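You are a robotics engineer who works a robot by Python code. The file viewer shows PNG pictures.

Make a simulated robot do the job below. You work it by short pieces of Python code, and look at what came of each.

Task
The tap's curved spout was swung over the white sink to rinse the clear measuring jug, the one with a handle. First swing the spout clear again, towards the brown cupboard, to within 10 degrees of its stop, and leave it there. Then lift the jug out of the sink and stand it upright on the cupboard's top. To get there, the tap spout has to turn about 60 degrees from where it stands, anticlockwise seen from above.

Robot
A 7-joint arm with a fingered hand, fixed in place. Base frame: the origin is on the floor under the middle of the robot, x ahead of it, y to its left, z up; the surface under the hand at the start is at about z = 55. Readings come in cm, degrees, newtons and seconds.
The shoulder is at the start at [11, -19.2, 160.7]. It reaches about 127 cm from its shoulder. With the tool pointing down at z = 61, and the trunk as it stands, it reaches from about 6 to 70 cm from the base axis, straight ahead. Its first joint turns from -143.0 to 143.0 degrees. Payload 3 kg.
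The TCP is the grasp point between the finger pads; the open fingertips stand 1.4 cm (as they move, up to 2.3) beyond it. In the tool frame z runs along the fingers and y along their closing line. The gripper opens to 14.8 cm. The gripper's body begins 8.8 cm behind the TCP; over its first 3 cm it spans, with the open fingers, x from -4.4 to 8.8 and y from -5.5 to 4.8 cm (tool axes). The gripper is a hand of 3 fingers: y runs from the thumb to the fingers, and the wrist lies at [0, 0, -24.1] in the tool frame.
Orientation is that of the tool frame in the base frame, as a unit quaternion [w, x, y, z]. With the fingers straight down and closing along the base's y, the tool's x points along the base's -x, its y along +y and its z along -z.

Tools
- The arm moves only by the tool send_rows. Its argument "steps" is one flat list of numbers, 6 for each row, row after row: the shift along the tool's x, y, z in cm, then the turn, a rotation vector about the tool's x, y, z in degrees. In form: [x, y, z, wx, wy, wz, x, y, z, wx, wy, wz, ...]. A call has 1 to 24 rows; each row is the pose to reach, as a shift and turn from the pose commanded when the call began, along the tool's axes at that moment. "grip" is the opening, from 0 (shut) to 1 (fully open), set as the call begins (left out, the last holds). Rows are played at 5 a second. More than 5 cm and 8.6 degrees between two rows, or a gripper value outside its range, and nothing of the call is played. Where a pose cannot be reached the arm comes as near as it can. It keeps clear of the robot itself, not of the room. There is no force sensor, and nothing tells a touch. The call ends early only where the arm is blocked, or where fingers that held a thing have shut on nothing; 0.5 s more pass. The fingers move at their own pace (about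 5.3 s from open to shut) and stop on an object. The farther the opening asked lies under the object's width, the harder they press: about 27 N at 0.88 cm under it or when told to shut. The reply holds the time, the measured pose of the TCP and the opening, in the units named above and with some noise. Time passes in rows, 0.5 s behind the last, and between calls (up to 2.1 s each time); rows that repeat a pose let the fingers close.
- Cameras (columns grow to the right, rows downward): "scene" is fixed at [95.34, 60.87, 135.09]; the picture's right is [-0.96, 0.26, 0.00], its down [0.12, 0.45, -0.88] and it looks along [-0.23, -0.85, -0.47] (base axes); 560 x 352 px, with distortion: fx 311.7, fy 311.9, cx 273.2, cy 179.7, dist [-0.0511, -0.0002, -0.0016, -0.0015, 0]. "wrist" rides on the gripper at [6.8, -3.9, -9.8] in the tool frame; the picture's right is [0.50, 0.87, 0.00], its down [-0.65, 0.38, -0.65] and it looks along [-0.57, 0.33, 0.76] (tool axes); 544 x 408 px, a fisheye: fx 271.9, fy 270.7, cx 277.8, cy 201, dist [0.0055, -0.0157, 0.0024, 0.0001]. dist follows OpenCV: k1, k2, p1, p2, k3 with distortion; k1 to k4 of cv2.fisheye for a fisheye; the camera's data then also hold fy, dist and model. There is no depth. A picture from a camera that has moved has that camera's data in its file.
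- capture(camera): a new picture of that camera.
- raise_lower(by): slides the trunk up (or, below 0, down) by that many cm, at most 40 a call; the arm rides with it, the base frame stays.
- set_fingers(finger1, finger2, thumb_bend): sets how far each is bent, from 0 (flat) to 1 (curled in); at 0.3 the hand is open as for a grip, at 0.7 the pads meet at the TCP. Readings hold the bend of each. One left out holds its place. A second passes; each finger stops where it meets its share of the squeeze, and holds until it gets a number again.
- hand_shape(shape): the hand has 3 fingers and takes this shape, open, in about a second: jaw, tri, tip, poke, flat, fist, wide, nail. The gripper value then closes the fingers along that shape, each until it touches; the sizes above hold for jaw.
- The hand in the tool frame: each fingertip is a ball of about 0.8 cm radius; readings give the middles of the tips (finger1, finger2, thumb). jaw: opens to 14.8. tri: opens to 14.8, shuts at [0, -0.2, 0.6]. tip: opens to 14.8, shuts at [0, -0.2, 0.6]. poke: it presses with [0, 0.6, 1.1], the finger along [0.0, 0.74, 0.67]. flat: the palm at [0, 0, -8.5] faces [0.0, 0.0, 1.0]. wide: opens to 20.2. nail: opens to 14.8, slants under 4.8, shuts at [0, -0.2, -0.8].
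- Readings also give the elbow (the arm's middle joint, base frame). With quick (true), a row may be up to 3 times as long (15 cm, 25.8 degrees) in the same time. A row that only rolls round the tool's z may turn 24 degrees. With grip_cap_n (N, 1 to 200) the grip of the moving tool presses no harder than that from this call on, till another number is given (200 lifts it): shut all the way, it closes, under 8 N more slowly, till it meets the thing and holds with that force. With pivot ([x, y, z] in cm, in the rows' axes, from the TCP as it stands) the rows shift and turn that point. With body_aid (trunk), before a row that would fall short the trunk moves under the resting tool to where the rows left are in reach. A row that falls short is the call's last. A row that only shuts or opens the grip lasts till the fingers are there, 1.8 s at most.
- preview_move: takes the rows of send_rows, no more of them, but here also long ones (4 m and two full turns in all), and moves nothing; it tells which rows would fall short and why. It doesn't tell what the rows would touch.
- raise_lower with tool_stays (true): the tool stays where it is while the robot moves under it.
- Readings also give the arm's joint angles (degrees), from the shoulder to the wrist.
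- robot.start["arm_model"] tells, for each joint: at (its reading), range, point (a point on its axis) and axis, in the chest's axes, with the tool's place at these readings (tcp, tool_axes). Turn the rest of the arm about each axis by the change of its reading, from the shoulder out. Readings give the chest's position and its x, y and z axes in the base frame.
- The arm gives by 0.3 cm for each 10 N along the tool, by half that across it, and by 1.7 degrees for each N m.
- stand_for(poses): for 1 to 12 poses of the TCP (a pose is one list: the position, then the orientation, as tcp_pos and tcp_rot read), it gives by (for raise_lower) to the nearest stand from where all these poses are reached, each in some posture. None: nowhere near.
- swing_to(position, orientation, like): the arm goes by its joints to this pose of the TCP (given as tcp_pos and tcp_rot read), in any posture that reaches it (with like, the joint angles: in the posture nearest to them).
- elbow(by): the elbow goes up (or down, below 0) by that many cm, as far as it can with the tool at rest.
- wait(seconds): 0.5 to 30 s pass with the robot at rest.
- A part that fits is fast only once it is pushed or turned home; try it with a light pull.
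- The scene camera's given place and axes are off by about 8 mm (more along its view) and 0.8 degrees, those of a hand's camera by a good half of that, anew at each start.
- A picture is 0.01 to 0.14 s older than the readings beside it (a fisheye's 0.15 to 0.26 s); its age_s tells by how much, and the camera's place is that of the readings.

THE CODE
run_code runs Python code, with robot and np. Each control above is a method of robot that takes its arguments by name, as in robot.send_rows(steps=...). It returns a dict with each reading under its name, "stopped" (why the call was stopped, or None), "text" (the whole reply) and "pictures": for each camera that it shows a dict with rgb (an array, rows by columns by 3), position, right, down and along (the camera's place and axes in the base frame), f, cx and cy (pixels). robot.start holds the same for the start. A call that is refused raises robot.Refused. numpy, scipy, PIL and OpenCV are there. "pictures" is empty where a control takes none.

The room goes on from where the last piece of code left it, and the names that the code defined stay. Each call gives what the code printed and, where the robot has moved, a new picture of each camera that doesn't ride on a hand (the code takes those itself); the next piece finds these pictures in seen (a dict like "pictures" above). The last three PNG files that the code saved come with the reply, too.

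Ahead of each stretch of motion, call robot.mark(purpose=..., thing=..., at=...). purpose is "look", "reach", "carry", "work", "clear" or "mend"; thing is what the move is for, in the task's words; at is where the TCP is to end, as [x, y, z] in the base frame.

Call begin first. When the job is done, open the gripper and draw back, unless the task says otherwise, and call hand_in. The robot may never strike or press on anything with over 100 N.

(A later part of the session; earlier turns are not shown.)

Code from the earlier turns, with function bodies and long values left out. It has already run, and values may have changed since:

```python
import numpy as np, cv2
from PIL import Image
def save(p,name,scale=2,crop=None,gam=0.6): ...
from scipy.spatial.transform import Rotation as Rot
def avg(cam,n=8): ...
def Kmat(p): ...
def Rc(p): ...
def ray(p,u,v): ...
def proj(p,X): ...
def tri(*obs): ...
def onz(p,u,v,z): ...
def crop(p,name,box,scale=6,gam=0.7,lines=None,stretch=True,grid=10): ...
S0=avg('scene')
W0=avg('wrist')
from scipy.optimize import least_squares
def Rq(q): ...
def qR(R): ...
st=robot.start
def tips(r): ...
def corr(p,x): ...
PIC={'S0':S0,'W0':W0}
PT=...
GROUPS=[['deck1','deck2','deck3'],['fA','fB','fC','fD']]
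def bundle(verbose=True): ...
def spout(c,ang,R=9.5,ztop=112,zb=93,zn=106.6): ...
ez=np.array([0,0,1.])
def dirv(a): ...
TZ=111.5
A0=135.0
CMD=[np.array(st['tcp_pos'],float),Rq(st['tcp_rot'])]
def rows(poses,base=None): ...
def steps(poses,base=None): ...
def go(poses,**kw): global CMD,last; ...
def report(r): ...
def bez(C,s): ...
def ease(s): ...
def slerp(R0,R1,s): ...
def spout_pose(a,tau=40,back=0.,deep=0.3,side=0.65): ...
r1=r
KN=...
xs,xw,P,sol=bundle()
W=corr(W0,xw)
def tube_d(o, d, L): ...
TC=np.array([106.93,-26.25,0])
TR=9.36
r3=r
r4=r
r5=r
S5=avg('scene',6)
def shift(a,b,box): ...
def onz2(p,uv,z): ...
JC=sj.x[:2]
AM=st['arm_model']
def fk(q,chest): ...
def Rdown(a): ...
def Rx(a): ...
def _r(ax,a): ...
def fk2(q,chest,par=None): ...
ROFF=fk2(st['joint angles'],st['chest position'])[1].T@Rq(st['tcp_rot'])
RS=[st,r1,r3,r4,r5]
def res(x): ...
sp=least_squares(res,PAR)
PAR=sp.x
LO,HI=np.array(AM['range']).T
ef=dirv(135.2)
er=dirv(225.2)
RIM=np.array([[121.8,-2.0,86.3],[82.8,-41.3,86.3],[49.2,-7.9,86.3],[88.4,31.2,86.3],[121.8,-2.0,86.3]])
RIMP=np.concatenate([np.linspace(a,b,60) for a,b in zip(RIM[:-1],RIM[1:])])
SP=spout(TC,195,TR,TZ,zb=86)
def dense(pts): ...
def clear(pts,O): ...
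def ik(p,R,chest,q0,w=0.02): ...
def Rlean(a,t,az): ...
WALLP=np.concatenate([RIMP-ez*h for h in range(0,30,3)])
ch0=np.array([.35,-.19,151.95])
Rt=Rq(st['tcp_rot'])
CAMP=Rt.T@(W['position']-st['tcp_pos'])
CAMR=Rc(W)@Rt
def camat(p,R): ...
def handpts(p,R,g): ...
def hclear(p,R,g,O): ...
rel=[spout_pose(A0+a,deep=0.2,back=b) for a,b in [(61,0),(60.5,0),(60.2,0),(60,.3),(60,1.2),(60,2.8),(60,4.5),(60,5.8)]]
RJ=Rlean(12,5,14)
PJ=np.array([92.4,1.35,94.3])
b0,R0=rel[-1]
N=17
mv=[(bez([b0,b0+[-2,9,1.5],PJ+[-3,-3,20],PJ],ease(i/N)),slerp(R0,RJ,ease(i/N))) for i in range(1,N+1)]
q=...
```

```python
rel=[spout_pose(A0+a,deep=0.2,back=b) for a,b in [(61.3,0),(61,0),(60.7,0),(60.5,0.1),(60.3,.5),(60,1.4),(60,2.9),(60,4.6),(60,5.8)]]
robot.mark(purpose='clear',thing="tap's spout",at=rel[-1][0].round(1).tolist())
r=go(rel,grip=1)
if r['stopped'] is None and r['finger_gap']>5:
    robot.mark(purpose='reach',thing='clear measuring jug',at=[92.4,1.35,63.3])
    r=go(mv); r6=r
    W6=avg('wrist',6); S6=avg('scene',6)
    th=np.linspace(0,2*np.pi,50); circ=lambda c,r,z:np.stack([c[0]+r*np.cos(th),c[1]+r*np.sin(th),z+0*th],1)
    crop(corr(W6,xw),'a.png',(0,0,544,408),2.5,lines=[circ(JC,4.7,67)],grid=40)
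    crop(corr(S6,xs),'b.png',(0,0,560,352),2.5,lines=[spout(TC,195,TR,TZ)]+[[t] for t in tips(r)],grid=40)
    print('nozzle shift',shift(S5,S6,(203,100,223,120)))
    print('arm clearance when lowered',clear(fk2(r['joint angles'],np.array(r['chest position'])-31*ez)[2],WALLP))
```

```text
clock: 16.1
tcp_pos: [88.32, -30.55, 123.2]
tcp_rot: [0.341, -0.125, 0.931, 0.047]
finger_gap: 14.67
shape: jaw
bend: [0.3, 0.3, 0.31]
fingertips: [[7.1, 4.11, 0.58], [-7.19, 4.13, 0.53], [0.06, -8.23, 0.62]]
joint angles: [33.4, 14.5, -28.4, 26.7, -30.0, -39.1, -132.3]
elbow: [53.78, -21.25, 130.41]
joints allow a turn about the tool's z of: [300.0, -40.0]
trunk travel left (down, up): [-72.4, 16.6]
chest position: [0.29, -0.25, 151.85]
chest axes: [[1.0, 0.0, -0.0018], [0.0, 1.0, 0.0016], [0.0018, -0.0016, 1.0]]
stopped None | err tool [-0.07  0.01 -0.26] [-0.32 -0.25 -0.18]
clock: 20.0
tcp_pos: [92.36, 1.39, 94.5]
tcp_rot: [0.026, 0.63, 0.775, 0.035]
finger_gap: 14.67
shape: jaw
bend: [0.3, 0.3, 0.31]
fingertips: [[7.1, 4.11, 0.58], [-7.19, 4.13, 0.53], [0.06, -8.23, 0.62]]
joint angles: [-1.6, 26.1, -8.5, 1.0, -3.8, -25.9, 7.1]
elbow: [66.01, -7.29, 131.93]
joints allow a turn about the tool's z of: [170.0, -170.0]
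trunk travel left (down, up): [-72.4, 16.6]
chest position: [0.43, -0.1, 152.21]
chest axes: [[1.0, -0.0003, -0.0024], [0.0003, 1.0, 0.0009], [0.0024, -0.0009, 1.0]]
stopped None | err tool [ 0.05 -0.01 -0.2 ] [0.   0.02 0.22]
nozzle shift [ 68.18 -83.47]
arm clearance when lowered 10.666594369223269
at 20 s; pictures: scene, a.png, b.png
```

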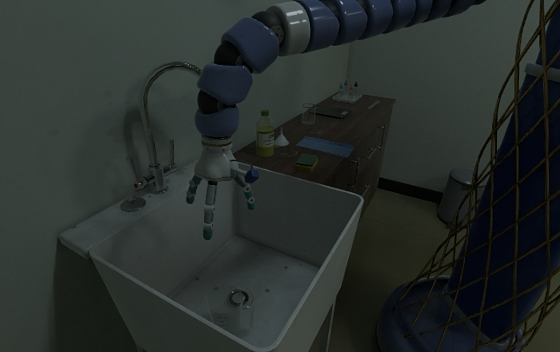

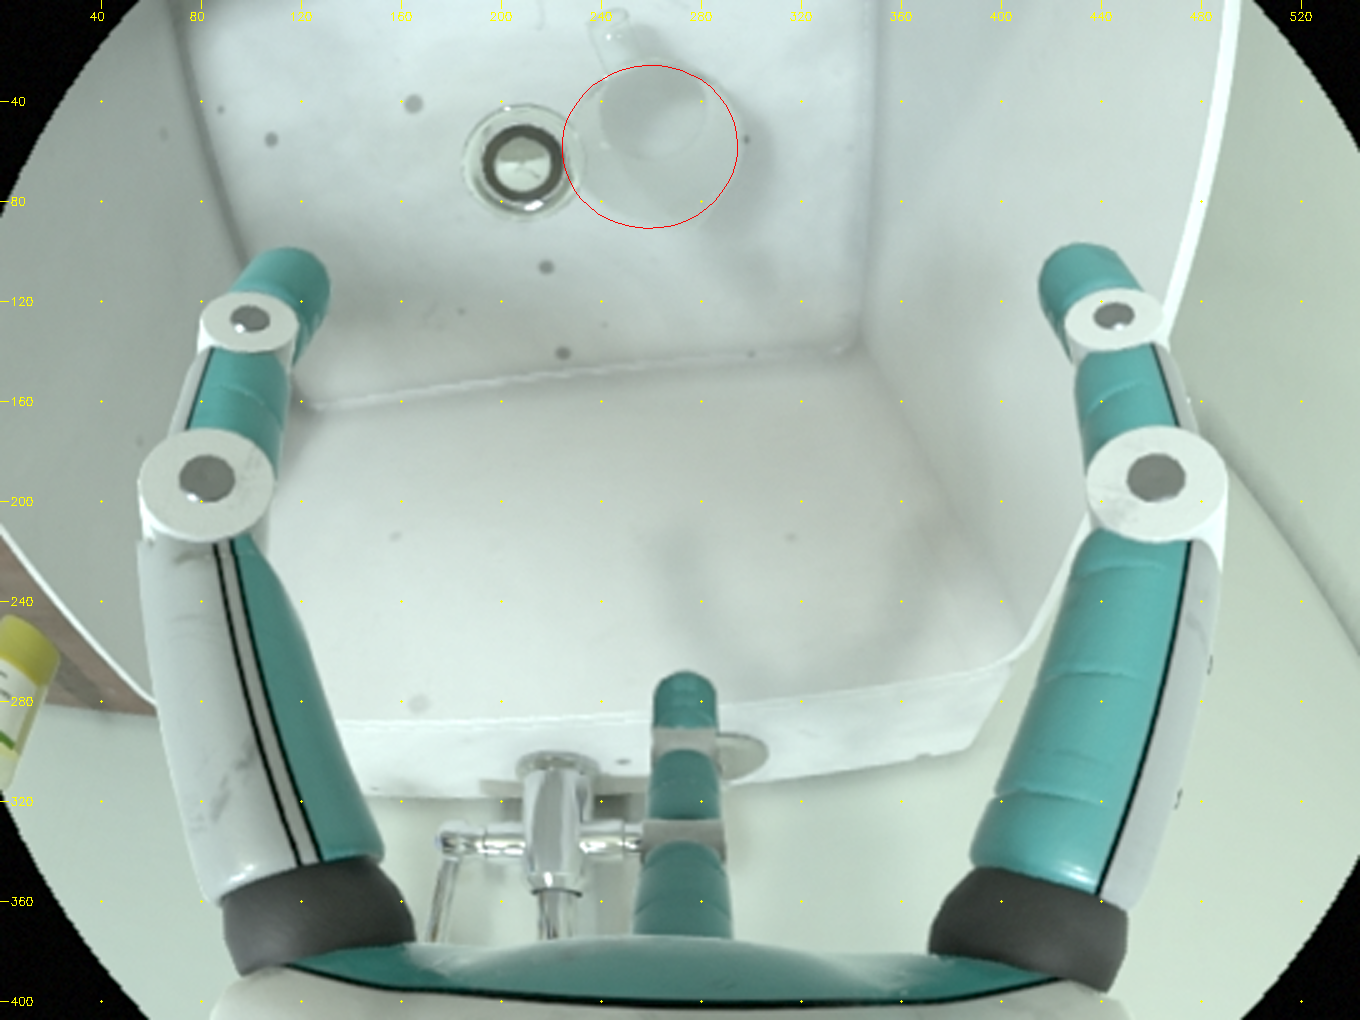

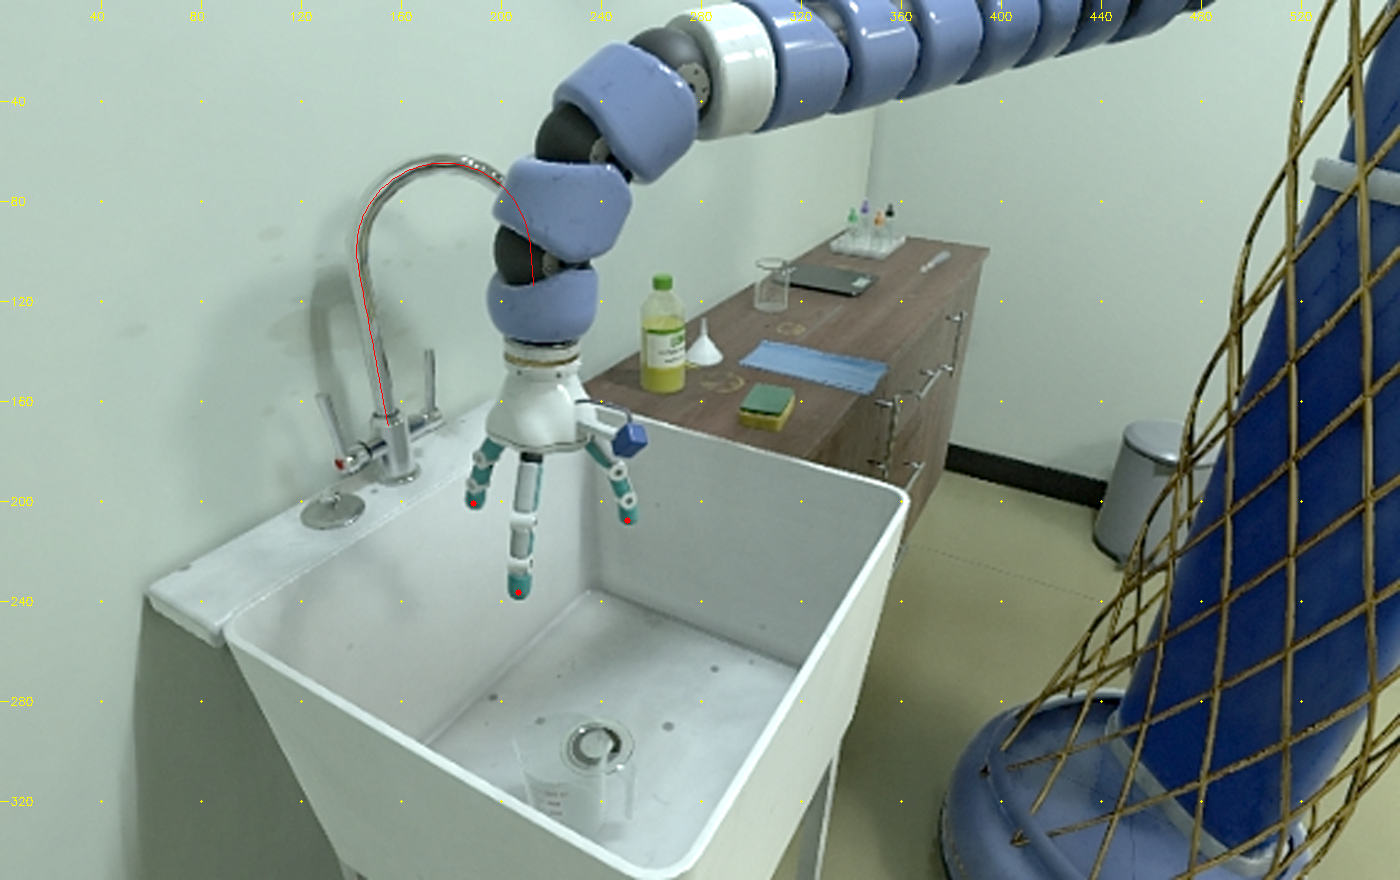

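```python
W6c=corr(W6,xw)
def handle(c,a,z): 
    d=dirv(a);n=dirv(a+90);c=np.array([c[0],c[1],z]); return np.array([c+4.6*d+1.28*n,c+7.55*d+1.28*n,c+7.55*d-1.28*n,c+4.6*d-1.28*n])
crop(W6c,'a.png',(205,0,325,115),8,gam=1.6)
crop(W6c,'b.png',(205,0,325,115),8,gam=1.6,lines=[circ(JC,4.7,67),circ(JC,3.7,55.9),handle(JC,153,66.3)]+[[P[k]] for k in ['fB','drain']])
crop(W6c,'c.png',(0,190,90,330),7,gam=1,lines=[circ((67.1,-58.2),3.6,80)])
```

```text
at 20 s; pictures: a.png, b.png, c.png
```

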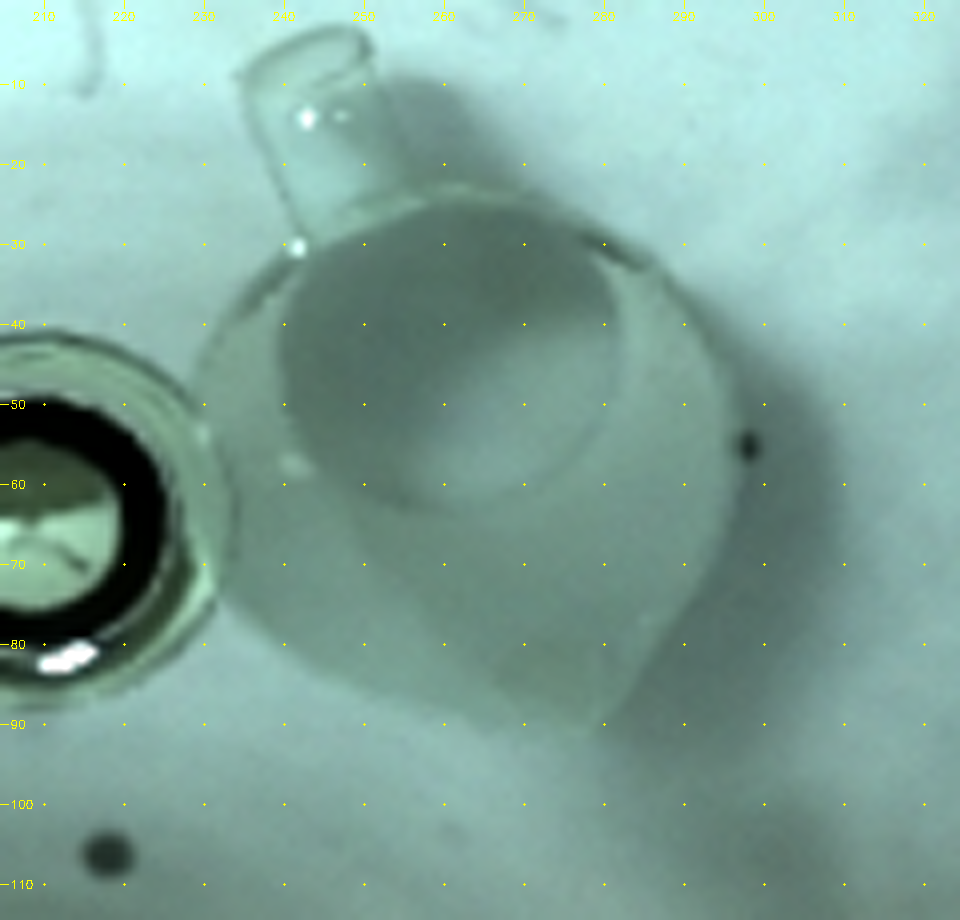

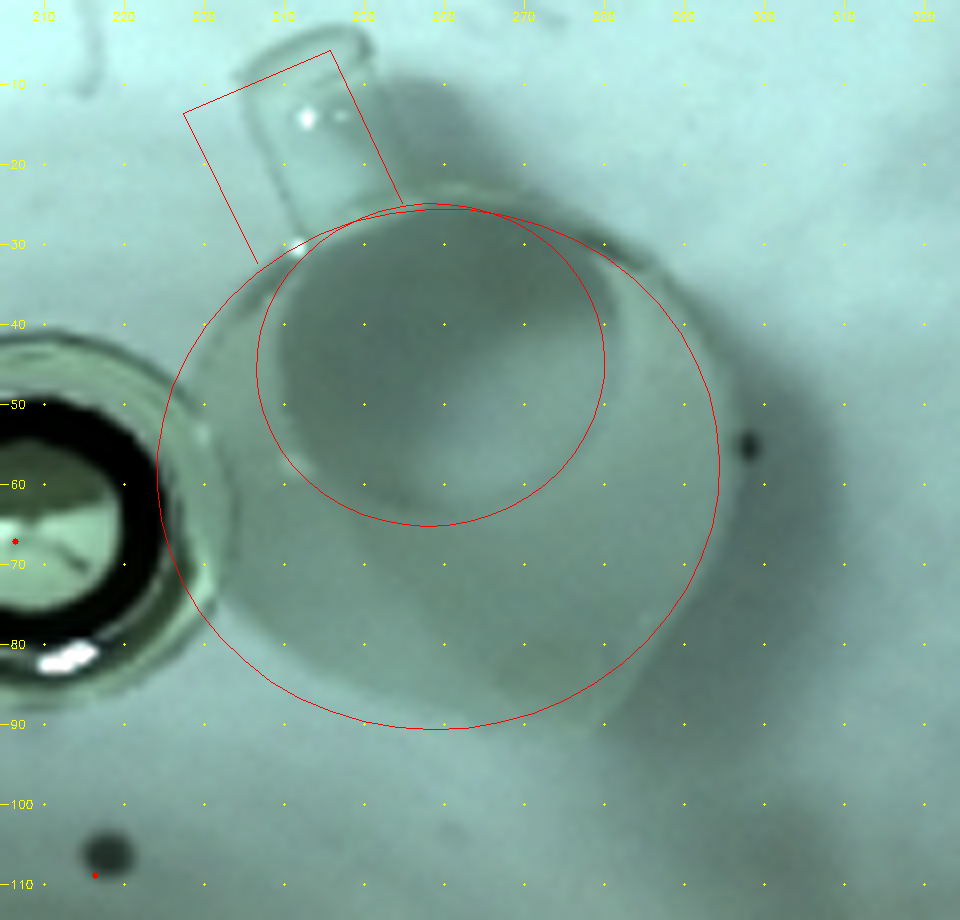

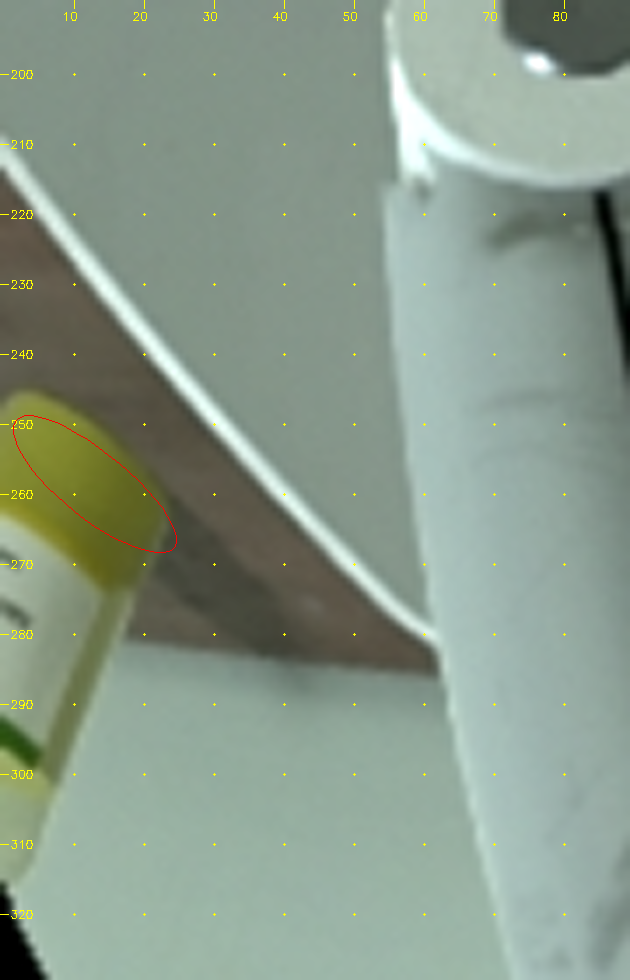

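```python
def blob(p,uv,r=4):
    g=cv2.GaussianBlur(p['rgb'].mean(2).astype(np.float32),(0,0),1.0); u,v=[int(round(a)) for a in uv]
    w=g[v-r:v+r+1,u-r:u+r+1]; j,i=np.unravel_index(w.argmin(),w.shape); u,v=u-r+i,v-r+j
    w=g[v-r:v+r+1,u-r:u+r+1]; w=np.clip((np.percentile(w,75)+w.min())/2-w,0,None); yy,xx=np.mgrid[-r:r+1,-r:r+1]
    return (round(float(u+(w*xx).sum()/w.sum()),1),round(float(v+(w*yy).sum()/w.sum()),1))
PIC['W6']=W6
for k,uv in {'fA':(225,141),'fB':(218,106.3),'fD':(184,124),'deck1':(249,304),'deck2':(150,315),'wall1':(167,281),'wall2':(316,214.5)}.items(): PT[k]['W6']=blob(W6,uv); print(k,PT[k]['W6'])
PT['drain']['W6']=(208.7,65)
PT['fE']={'S0':(266.7,290),'W6':blob(W6,(165,41),6)}; PT['fF']={'S0':(285.2,267),'W6':blob(W6,(108,55))}
PT['fG']={'W0':(264.3,59.5),'W6':(298,55.2)}
PT['wall3']={'S0':blob(S0,(207,217)),'W6':blob(W6,(158,214))}
GROUPS[1]+=['fE','fF','fG']
T6=tips(r6)
crop(corr(S6,xs),'a.png',(170,150,270,250),10,lines=[[t] for t in T6])
xs,xw,P,sol=bundle()
W6c=corr(W6,xw); S=corr(S0,xs); W=corr(W0,xw)
RE=[(W6c,uv) for uv in [(262,22.3),(280,28.5),(293,42),(297,58),(293,72),(240,82),(232.5,74),(228.5,47),(235,36)]]+[(S,uv) for uv in [(224,284),(233,285.3),(222,312.8),(214,310.8),(231,311.5)]]
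sj=least_squares(lambda x:[np.linalg.norm(onz2(p,uv,x[2])[:2]-x[:2])-x[3] for p,uv in RE],[92.5,1.5,66.8,4.5]); print(sj.x.round(2),sj.fun.round(2)); JC=sj.x[:2]
for uv in [(234,9),(250.5,4),(243,29),(256.5,21),(277,91.5)]:
    v=onz2(W6c,uv,66.3)[:2]-JC; print(np.linalg.norm(v).round(2),np.degrees(np.arctan2(v[1],v[0])).round(1))
print('bottle base',tri((S,264.5,153),(W6c,11.5,255)))
```

```text
fA (224.8, 141.0)
fB (218.0, 106.5)
fD (184.0, 124.0)
deck1 (248.7, 304.3)
deck2 (143.0, 320.4)
wall1 (166.8, 281.3)
wall2 (316.2, 214.3)
cost 42.29098951365665 scene [-0.62  0.71  1.75 -0.86  0.29 -0.18] wrist [ 0.28 -0.07 -0.04 -0.19 -0.    0.16]
deck1 [109.56 -22.96  86.14] [0.14 0.18 0.19]
deck2 [ 98.98 -38.66  86.64] [0.16 0.33 0.29]
deck3 [127.08 -12.57  86.21] [0.2  0.12 0.22]
wall1 [ 97.47 -26.64  84.79] [0.1  0.21 0.19]
wall2 [113.33 -10.07  74.75] [0.14 0.11 0.24]
leverR [101.74 -31.53  99.6 ] [0.17 0.27 0.26]
drain [87.97 -7.09 54.99] [0.09 0.18 0.5 ]
fA [ 99.95 -18.39  55.09] [0.11 0.22 0.43]
fB [ 94.31 -12.83  55.07] [0.09 0.19 0.43]
fC [101.01 -14.19  55.07] [0.14 0.22 0.43]
fD [ 90.93 -20.08  55.06] [0.09 0.24 0.43]
collar [107.13 -26.42  94.29] [0.16 0.18 0.22]
fE [78.7  -7.79 55.06] [0.14 0.18 0.44]
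fF [ 70.01 -15.9   55.06] [0.2  0.25 0.44]
fG [99.18  4.34 55.06] [0.11 0.1  0.45]
wall3 [ 93.92 -28.34  72.01] [0.16 0.78 0.68]
[92.64  1.71 66.56  4.75] [ 0.16 -0.08 -0.11  0.01  0.1   0.03 -0.02 -0.03 -0.05  0.06 -0.07 -0.02
 -0.1   0.12]
7.76 158.1
7.64 141.7
4.71 162.3
5.13 138.5
5.76 -27.5
bottle base (array([ 66.12, -59.46,  78.9 ]), [0.09, 0.09])
at 20 s; pictures: a.png
```

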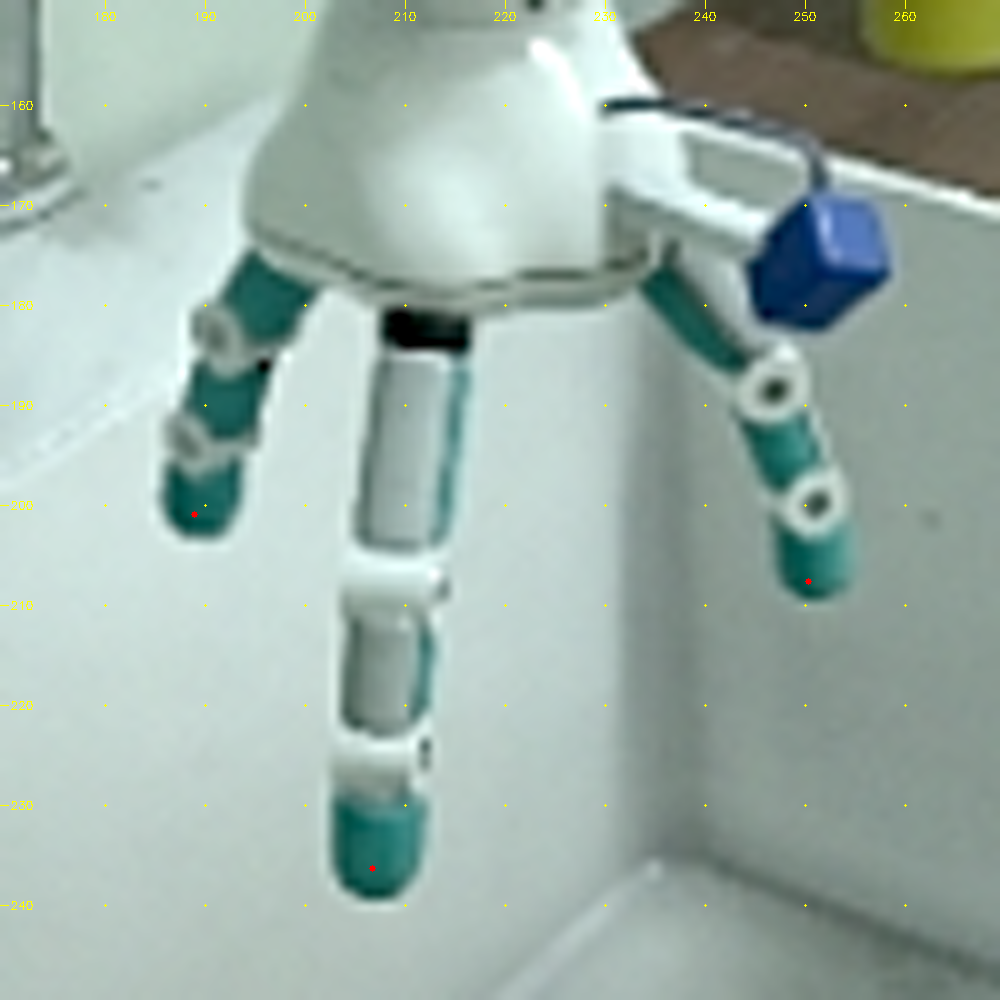

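```python
del PT['deck2']['W6']
KN+=[('S0',T6[0],(207,235.7),.7),('S0',T6[1],(189.3,200.2),.7),('S0',T6[2],(251,206.3),.7)]
xs,xw,P,sol=bundle(False); print(xs.round(2),xw.round(2),sol.cost,P['fB'],P['deck1'])
robot.mark(purpose='reach',thing='clear measuring jug',at=[92.5,1.6,63.0])
r=robot.raise_lower(by=-31.4); CMD[0]=CMD[0]-31.4*ez; print(r['text']); report(r); r7=r
W7=avg('wrist',6); S7=avg('scene',6)
crop(corr(W7,xw),'a.png',(0,0,544,408),2.5,lines=[circ(JC,4.75,66.6),circ(JC,3.75,55.3)],grid=40,gam=1.3)
crop(corr(S7,xs),'b.png',(0,0,560,352),2.5,lines=[spout(TC,195,TR,TZ)]+[[t] for t in tips(r)],grid=40)
print('nozzle shift',shift(S5,S7,(203,100,223,120)))
```

```text
[-0.42  0.28  2.12 -1.09  0.05 -0.4 ] [ 0.28 -0.09 -0.08 -0.26  0.01  0.14] 11.745567251616741 [ 94.33619524 -12.82811218  55.13265731] [109.66118893 -23.05750789  86.05836891]
clock: 25.0
tcp_pos: [92.13, 1.38, 63.1]
tcp_rot: [0.026, 0.63, 0.775, 0.035]
finger_gap: 14.67
shape: jaw
bend: [0.3, 0.3, 0.31]
fingertips: [[7.1, 4.11, 0.58], [-7.19, 4.13, 0.53], [0.06, -8.23, 0.62]]
joint angles: [-1.0, 26.4, -9.0, 0.6, -3.8, -25.7, 7.3]
elbow: [65.96, -7.08, 100.77]
trunk travel left (down, up): [-41.0, 48.0]
chest position: [0.29, -0.01, 120.75]
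chest axes: [[1.0, 0.0001, -0.0024], [-0.0001, 1.0, 0.0008], [0.0024, -0.0008, 1.0]]
stopped None | err tool [ 0.09 -0.24 -0.22] [0.   0.02 0.22]
nozzle shift [-56.47 134.97]
at 25 s; pictures: scene, a.png, b.png
```

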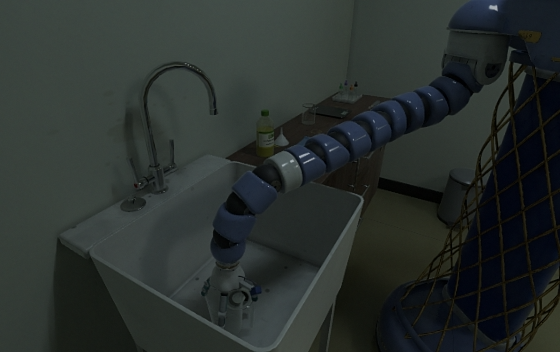

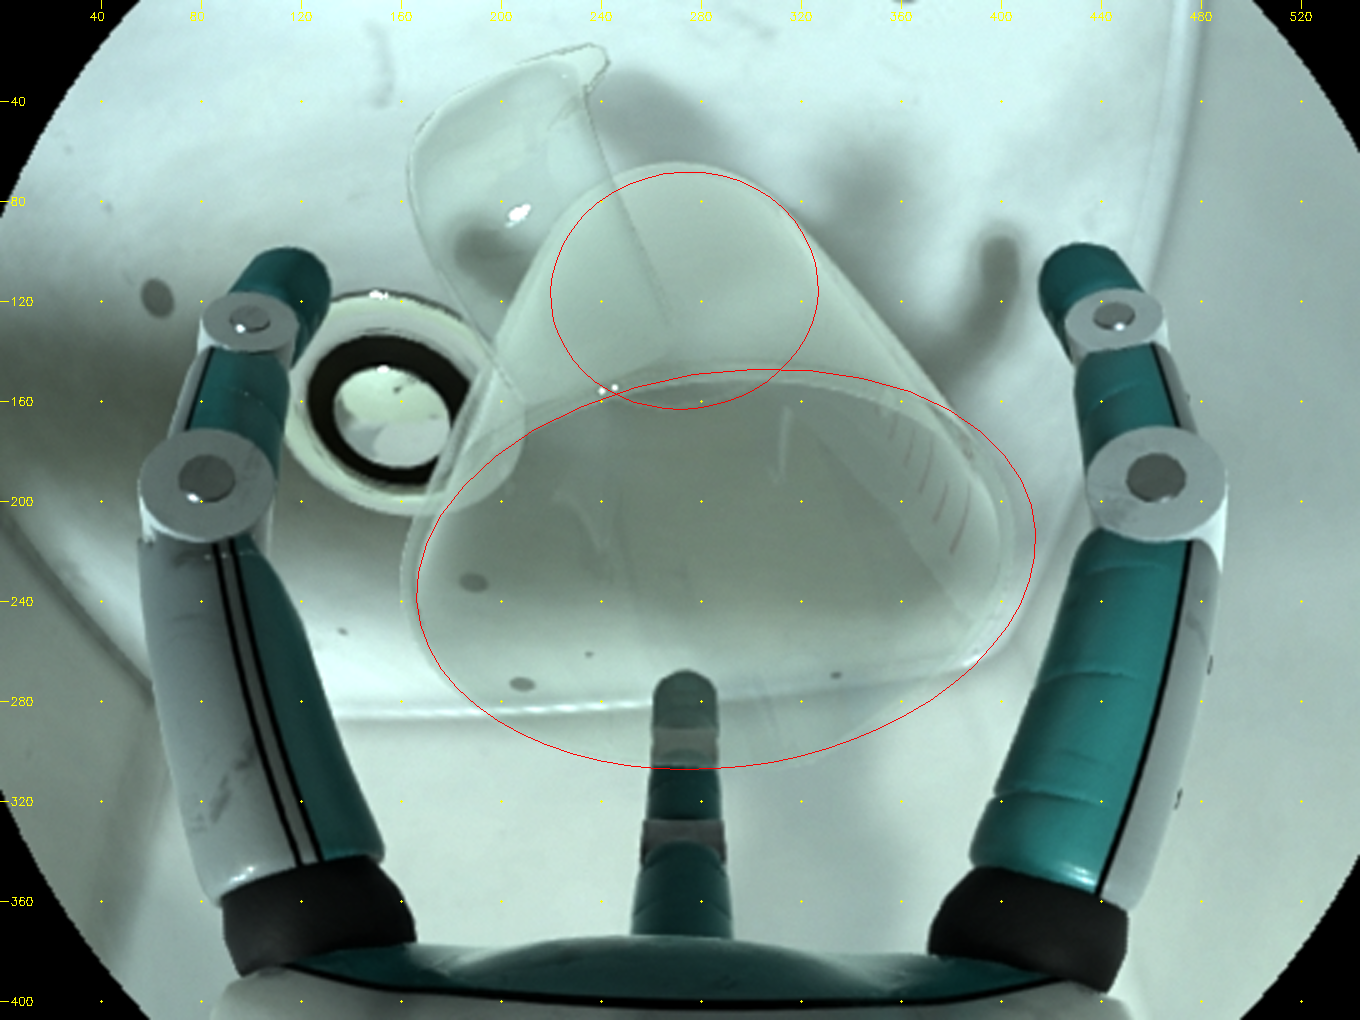

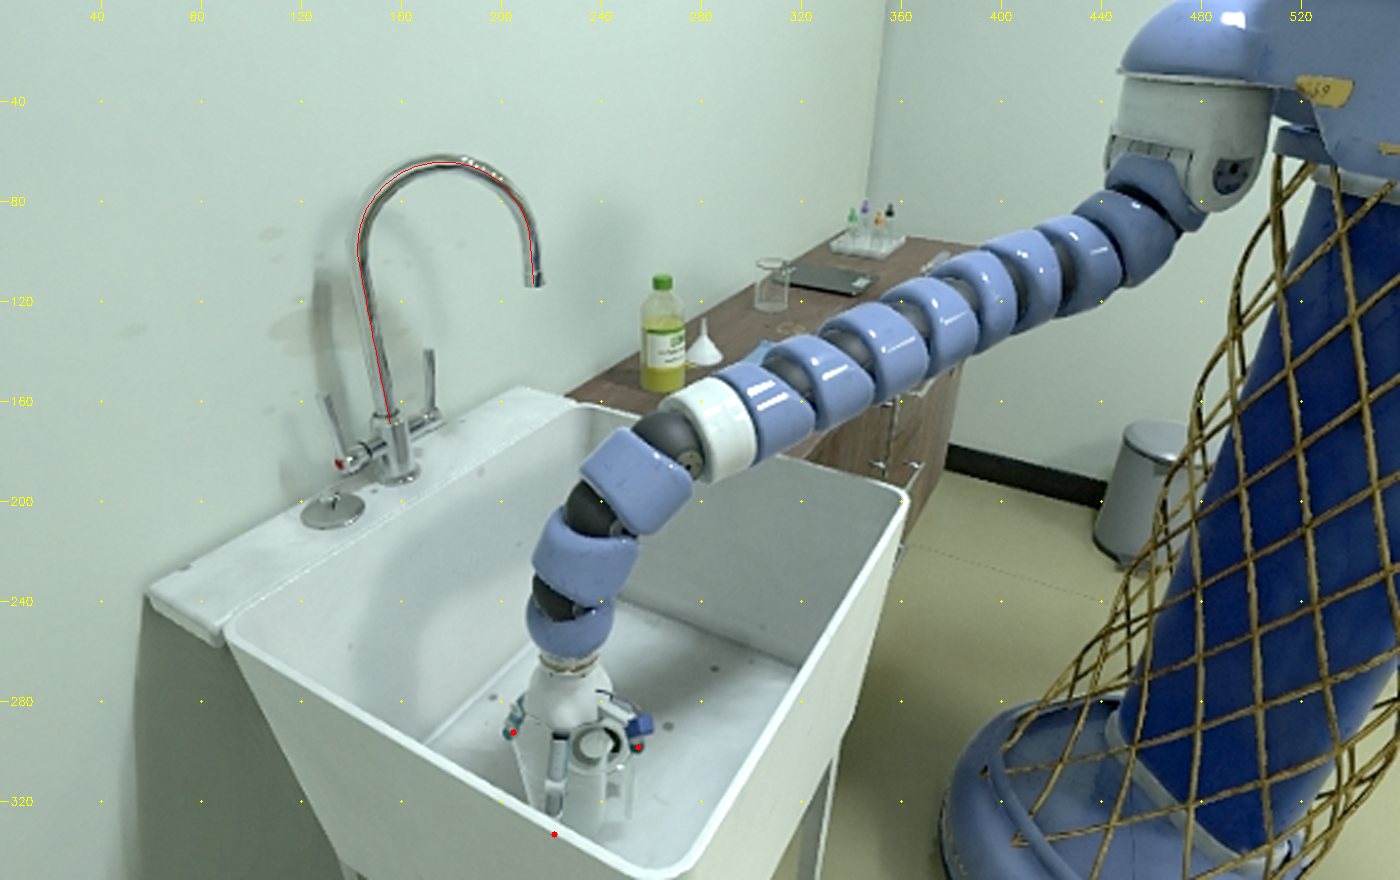

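```python
W7c=corr(W7,xw)
RE=[(W7c,uv) for uv in [(160,230),(166,204),(175,262),(408,220),(400,188),(300,146.5),(245,154),(230,297)]]
sj=least_squares(lambda x:[np.linalg.norm(onz2(p,uv,x[2])[:2]-x[:2])-4.73 for p,uv in RE],[92.5,1.5,66.8]); print(sj.x.round(2),sj.fun.round(2))
d=np.r_[sj.x[:2]-np.array(r7['tcp_pos'][:2]),0]; print(d)
assert np.linalg.norm(d)<0.7
p0=CMD[0].copy(); cl=[(p0+d*min(1,i/4),RJ) for i in range(1,8)]
pv=robot.preview_move(steps=rows(cl))['text']; print(pv)
if pv.startswith('every'):
    r=go(cl,grip=0,grip_cap_n=15); r8=r
    W8=avg('wrist',6); S8=avg('scene',4)
    crop(corr(W8,xw),'a.png',(0,0,544,408),2.5,lines=[circ(sj.x,4.73,sj.x[2]),circ(sj.x,3.75,55.3)],grid=40,gam=1.0)
    crop(corr(S8,xs),'b.png',(170,240,300,352),7)
```

```text
[92.51  1.59 66.35] [ 0.12  0.13 -0.08  0.09 -0.   -0.11 -0.09 -0.07]
[0.38364637 0.20825057 0.        ]
every row is in reach
fingertips at the last pose, as now bent (base frame): [[95.2, 9.4, 62.9], [98.1, -4.6, 62.8], [84.7, -0.1, 61.8]]
clock: 27.8
tcp_pos: [92.42, 1.61, 63.04]
tcp_rot: [0.026, 0.63, 0.775, 0.035]
finger_gap: 8.81
shape: jaw
bend: [0.49, 0.48, 0.44]
fingertips: [[4.1, 2.32, 0.54], [-4.27, 2.39, 0.6], [-0.02, -5.81, 0.51]]
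joint angles: [-5.8, 26.5, -5.8, 0.5, -2.4, -25.6, 5.7]
elbow: [65.89, -6.23, 100.66]
joints allow a turn about the tool's z of: [170.0, -170.0]
trunk travel left (down, up): [-41.0, 48.0]
chest position: [0.29, -0.01, 120.75]
chest axes: [[1.0, 0.0001, -0.0024], [-0.0001, 1.0, 0.0007], [0.0024, -0.0007, 1.0]]
stopped None | err tool [ 0.13 -0.33 -0.17] [0.   0.02 0.22]
at 28 s; pictures: scene, a.png, b.png
```

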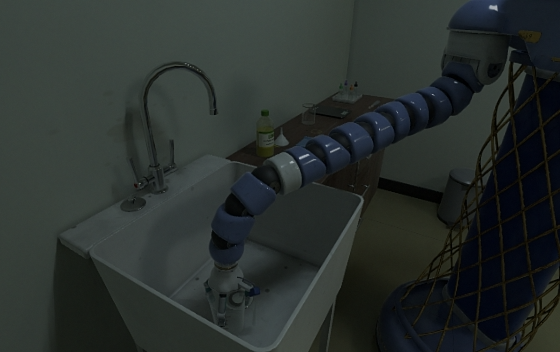

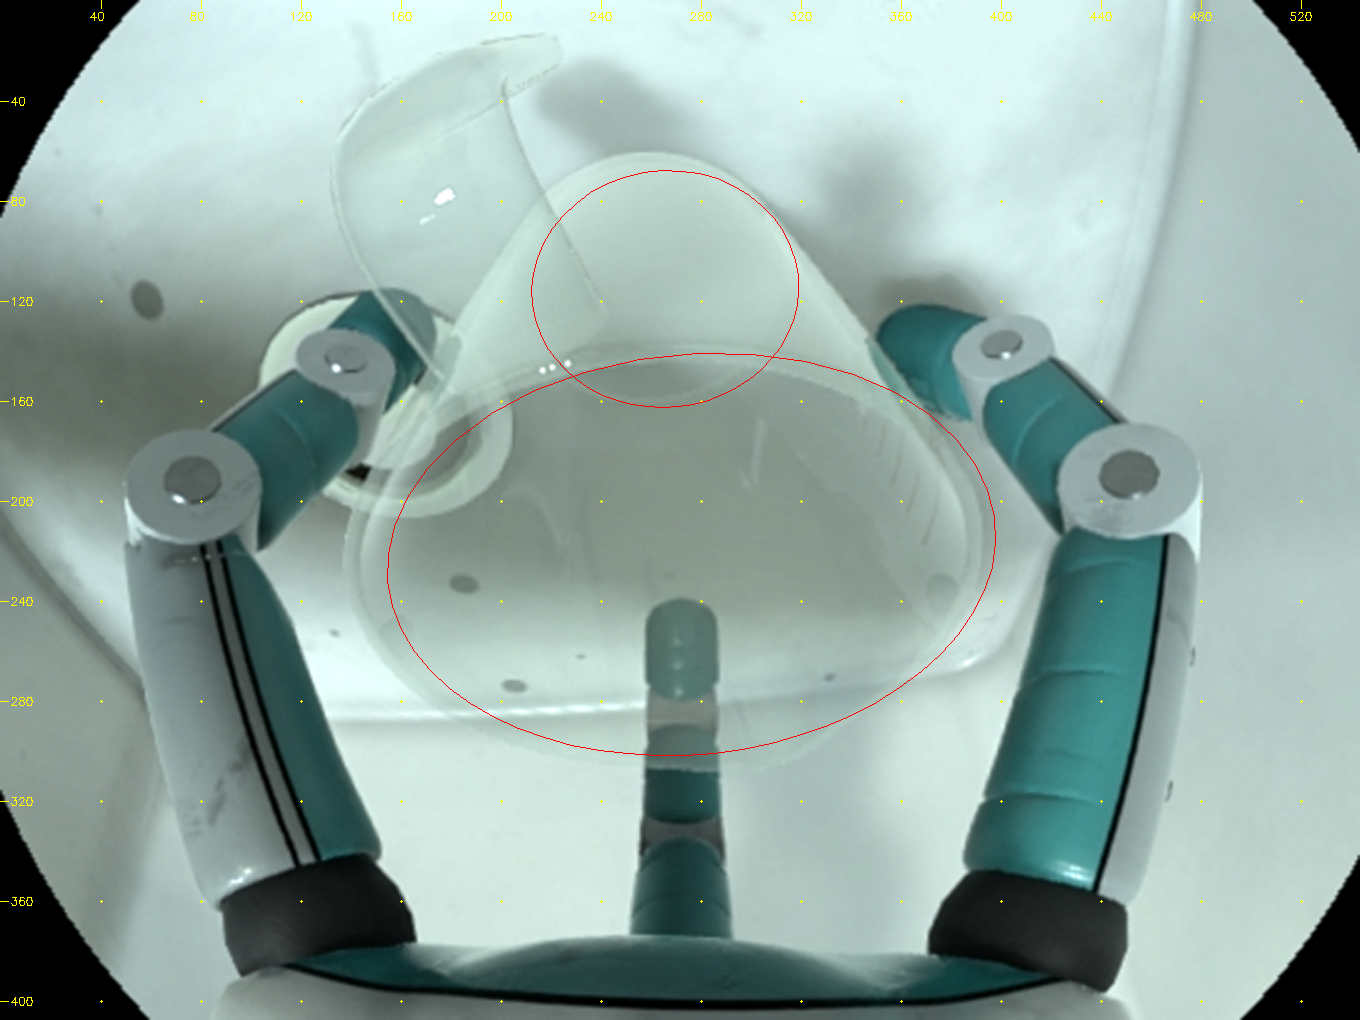

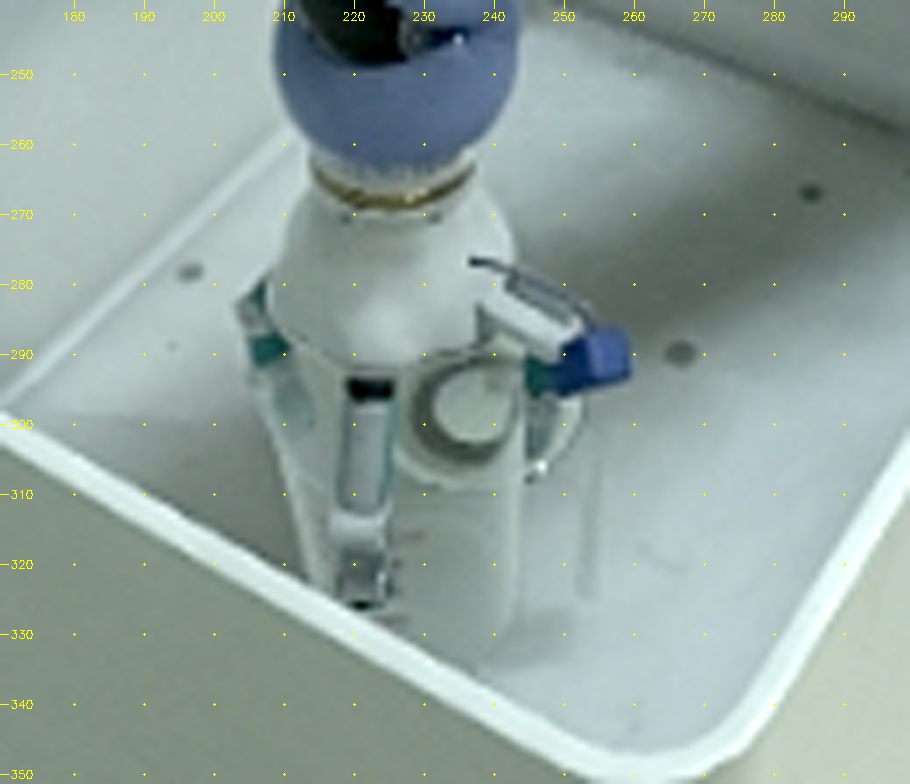

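```python
robot.mark(purpose='carry',thing='clear measuring jug',at=[92.4,1.6,101.0])
r=robot.raise_lower(by=38); CMD[0]=CMD[0]+38*ez; print(r['text']); report(r); r9=r
W9=avg('wrist',8); S9=avg('scene',8)
crop(corr(W9,xw),'a.png',(0,0,544,408),2.5,grid=40,gam=1.3)
crop(corr(S9,xs),'b.png',(165,125,275,230),9)
crop(corr(W9,xw),'c.png',(0,150,90,320),6,gam=.8)
```

```text
clock: 32.7
tcp_pos: [92.67, 1.48, 100.95]
tcp_rot: [0.026, 0.63, 0.775, 0.035]
finger_gap: 8.69
shape: jaw
bend: [0.49, 0.48, 0.45]
fingertips: [[4.14, 2.34, 0.64], [-4.27, 2.39, 0.6], [0.02, -5.61, 0.52]]
joint angles: [-5.8, 26.4, -5.7, 0.6, -2.4, -25.6, 5.6]
elbow: [66.28, -6.37, 138.81]
trunk travel left (down, up): [-79.0, 10.0]
chest position: [0.43, -0.16, 158.62]
chest axes: [[1.0, 0.0002, -0.0025], [-0.0001, 1.0, 0.0008], [0.0025, -0.0008, 1.0]]
stopped None | err tool [-0.05 -0.12 -0.06] [0.   0.02 0.22]
at 33 s; pictures: scene, a.png, b.png, c.png
```

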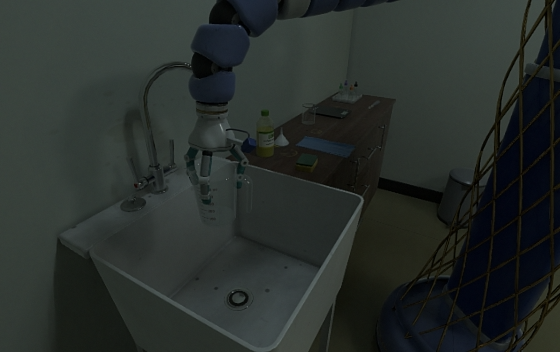

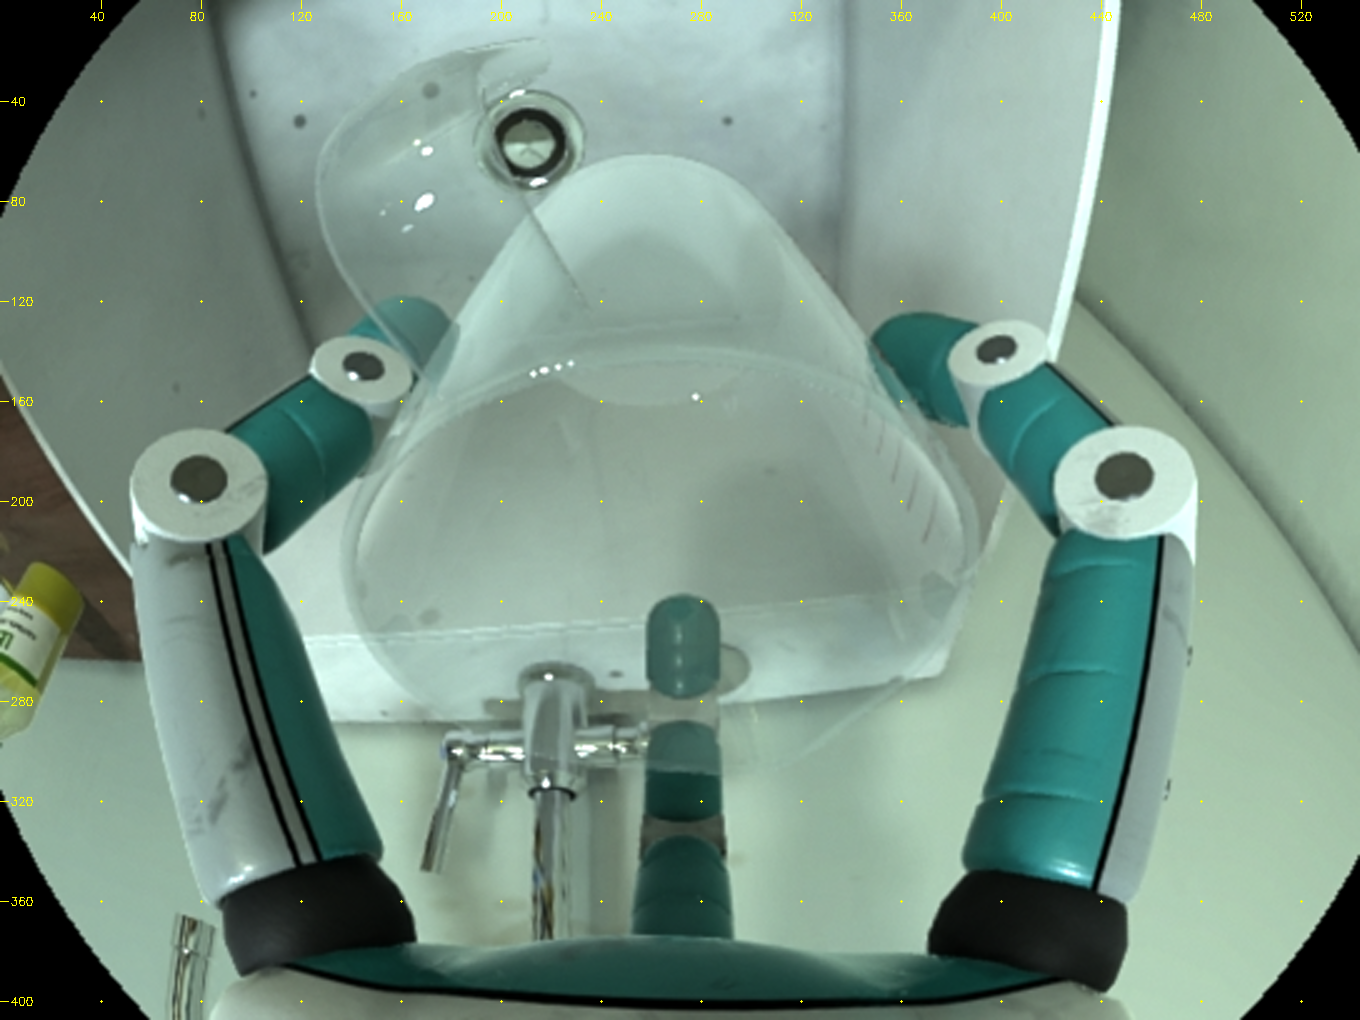

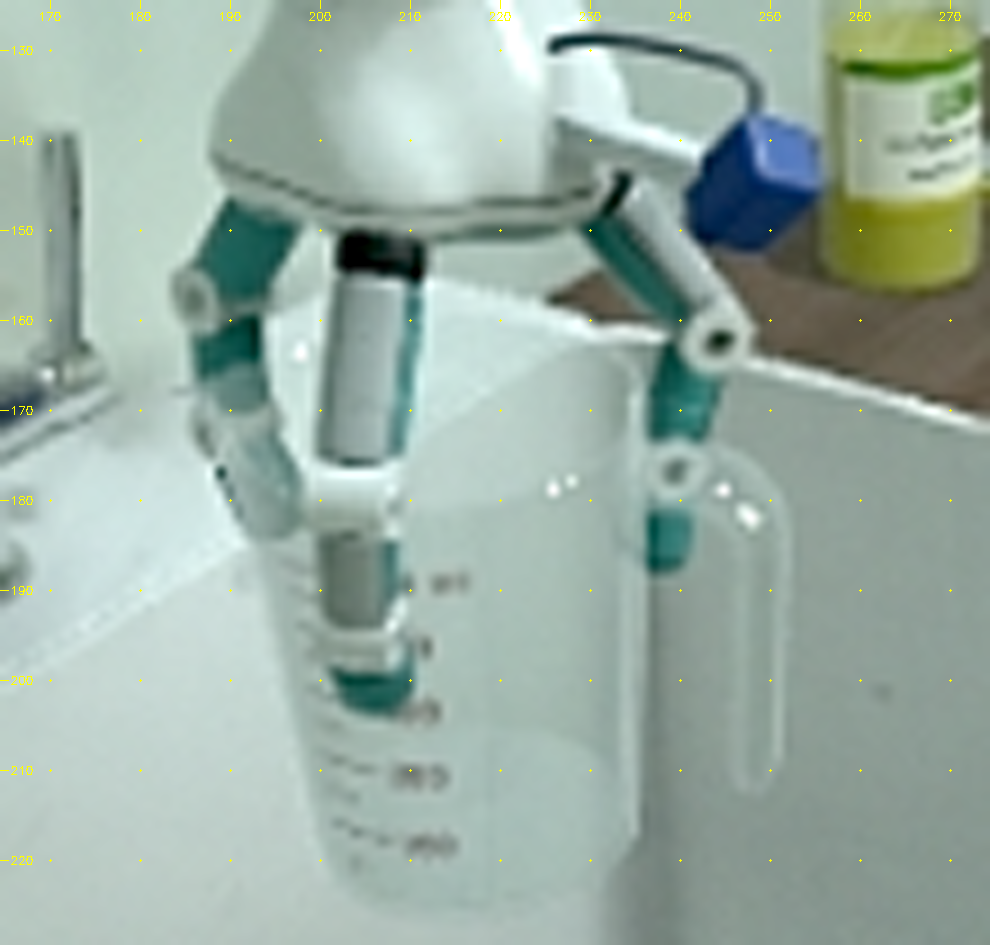

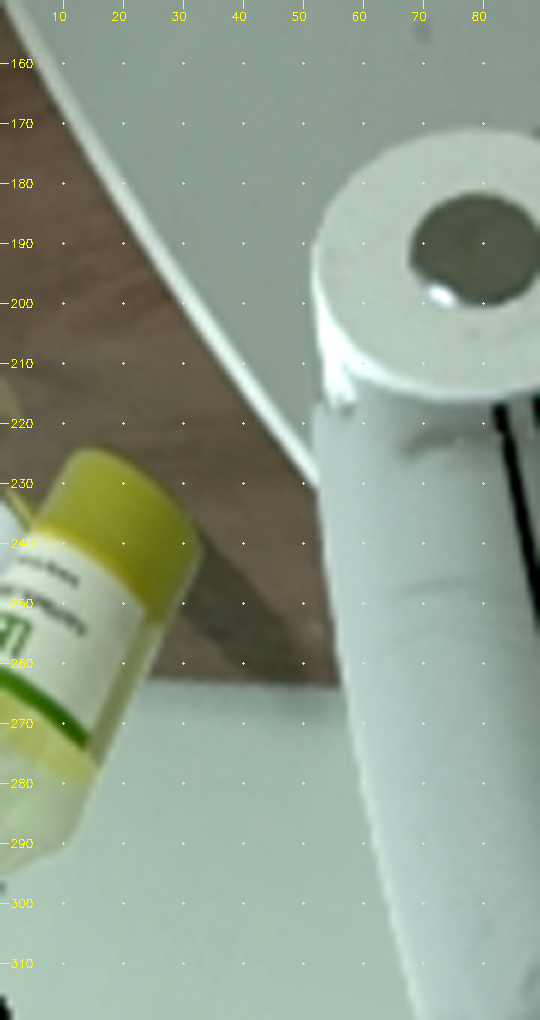

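```python
S=corr(S0,xs); W9c=corr(W9,xw); W6c=corr(W6,xw); S9c=corr(S9,xs)
print('bottle base',tri((S,264.5,153),(W6c,11.5,255),(W9c,22.5,233.5)))
ZT=79.2
def topview(p,z,name,c=(55,-55),h=45,k=11,extra=[]):
    u=np.linspace(-h,h,2*h*k); A,B=np.meshgrid(u,u)
    X=np.array([c[0],c[1],z])+A[...,None]*er+B[...,None]*ef
    q=proj(p,X.reshape(-1,3)).reshape(A.shape+(2,)).astype(np.float32)
    im=cv2.remap(p['rgb'].astype(np.float32),q[...,0],q[...,1],cv2.INTER_CUBIC); im=np.ascontiguousarray((np.clip(im/np.percentile(im,99.5),0,1)**.7*255).astype(np.uint8))
    f=lambda X:(int(((X-np.r_[c,0])@er+h)*k),int(((X-np.r_[c,0])@ef+h)*k))
    for x in range(-20,130,10):
        for y in range(-130,20,10):
            a=f(np.array([x,y,0.])); cv2.circle(im,a,2,(255,255,0),-1); cv2.putText(im,f'{x},{y}',(a[0]+3,a[1]),0,.33,(255,255,0),1)
    for L in extra:
        for a,b in zip(L[:-1],L[1:]): cv2.line(im,f(a),f(b),(255,0,0),1)
    Image.fromarray(im).save(name)
topview(S,ZT,'a.png',extra=[RIM,circ((66,-43),4,0)]); topview(W9c,ZT,'b.png',extra=[RIM,circ((66,-43),4,0)])
# jug in hand: cone fit from rim and base outline
def circ3(c,n,r):
    a=np.cross(n,[1,0,0]);a/=np.linalg.norm(a);b=np.cross(n,a); t=np.linspace(0,2*np.pi,120)
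    return c+r*(np.outer(np.cos(t),a)+np.outer(np.sin(t),b))
RIMO=[(W9c,uv) for uv in [(136,222),(142,196),(148,260),(391,212),(380,180),(280,138),(330,146),(220,143)]]+[(S9c,(218,181.5))]
BAS=[(W9c,uv) for uv in [(262,61.5),(240,64.5),(284,66.5),(222,75),(300,77.5),(262,161.5),(236,157),(284,157)]]+[(S9c,uv) for uv in [(216,226.3),(206,224),(222,205.5)]]
def jug(x):
    n=np.array([x[3],x[4],1.]);n/=np.linalg.norm(n); return circ3(x[:3]+11.3*n,n,4.73),circ3(x[:3],n,x[5]),n
sj=least_squares(lambda x:[tube_d(*ray(p,*uv),jug(x)[0]) for p,uv in RIMO]+[tube_d(*ray(p,*uv),jug(x)[1]) for p,uv in BAS],[92.3,1.5,93.3,0,0,3.8],loss='soft_l1',f_scale=.1)
print(sj.x.round(3),sj.fun.round(2))
R9=Rq(r9['tcp_rot']); JB=R9.T@(sj.x[:3]-r9['tcp_pos']); JN=R9.T@jug(sj.x)[2]; print(JB,JN)
crop(S9c,'c.png',(165,135,275,240),8,lines=list(jug(sj.x)[:2]))
```

```text
bottle base (array([ 67.28, -56.24,  80.21]), [0.14, 0.25, 0.16])
[92.243  1.485 93.293 -0.007 -0.001  3.897] [0.01 0.02 0.05 0.01 0.02 0.06 0.01 0.04 0.2  0.01 0.02 0.01 0.02 0.01
 0.   0.05 0.07 0.08 0.1  0.  ]
[ 0.06297166 -1.08250245  7.59169756] [ 0.00419881  0.07989407 -0.99679452]
at 33 s; pictures: a.png, b.png, c.png
```

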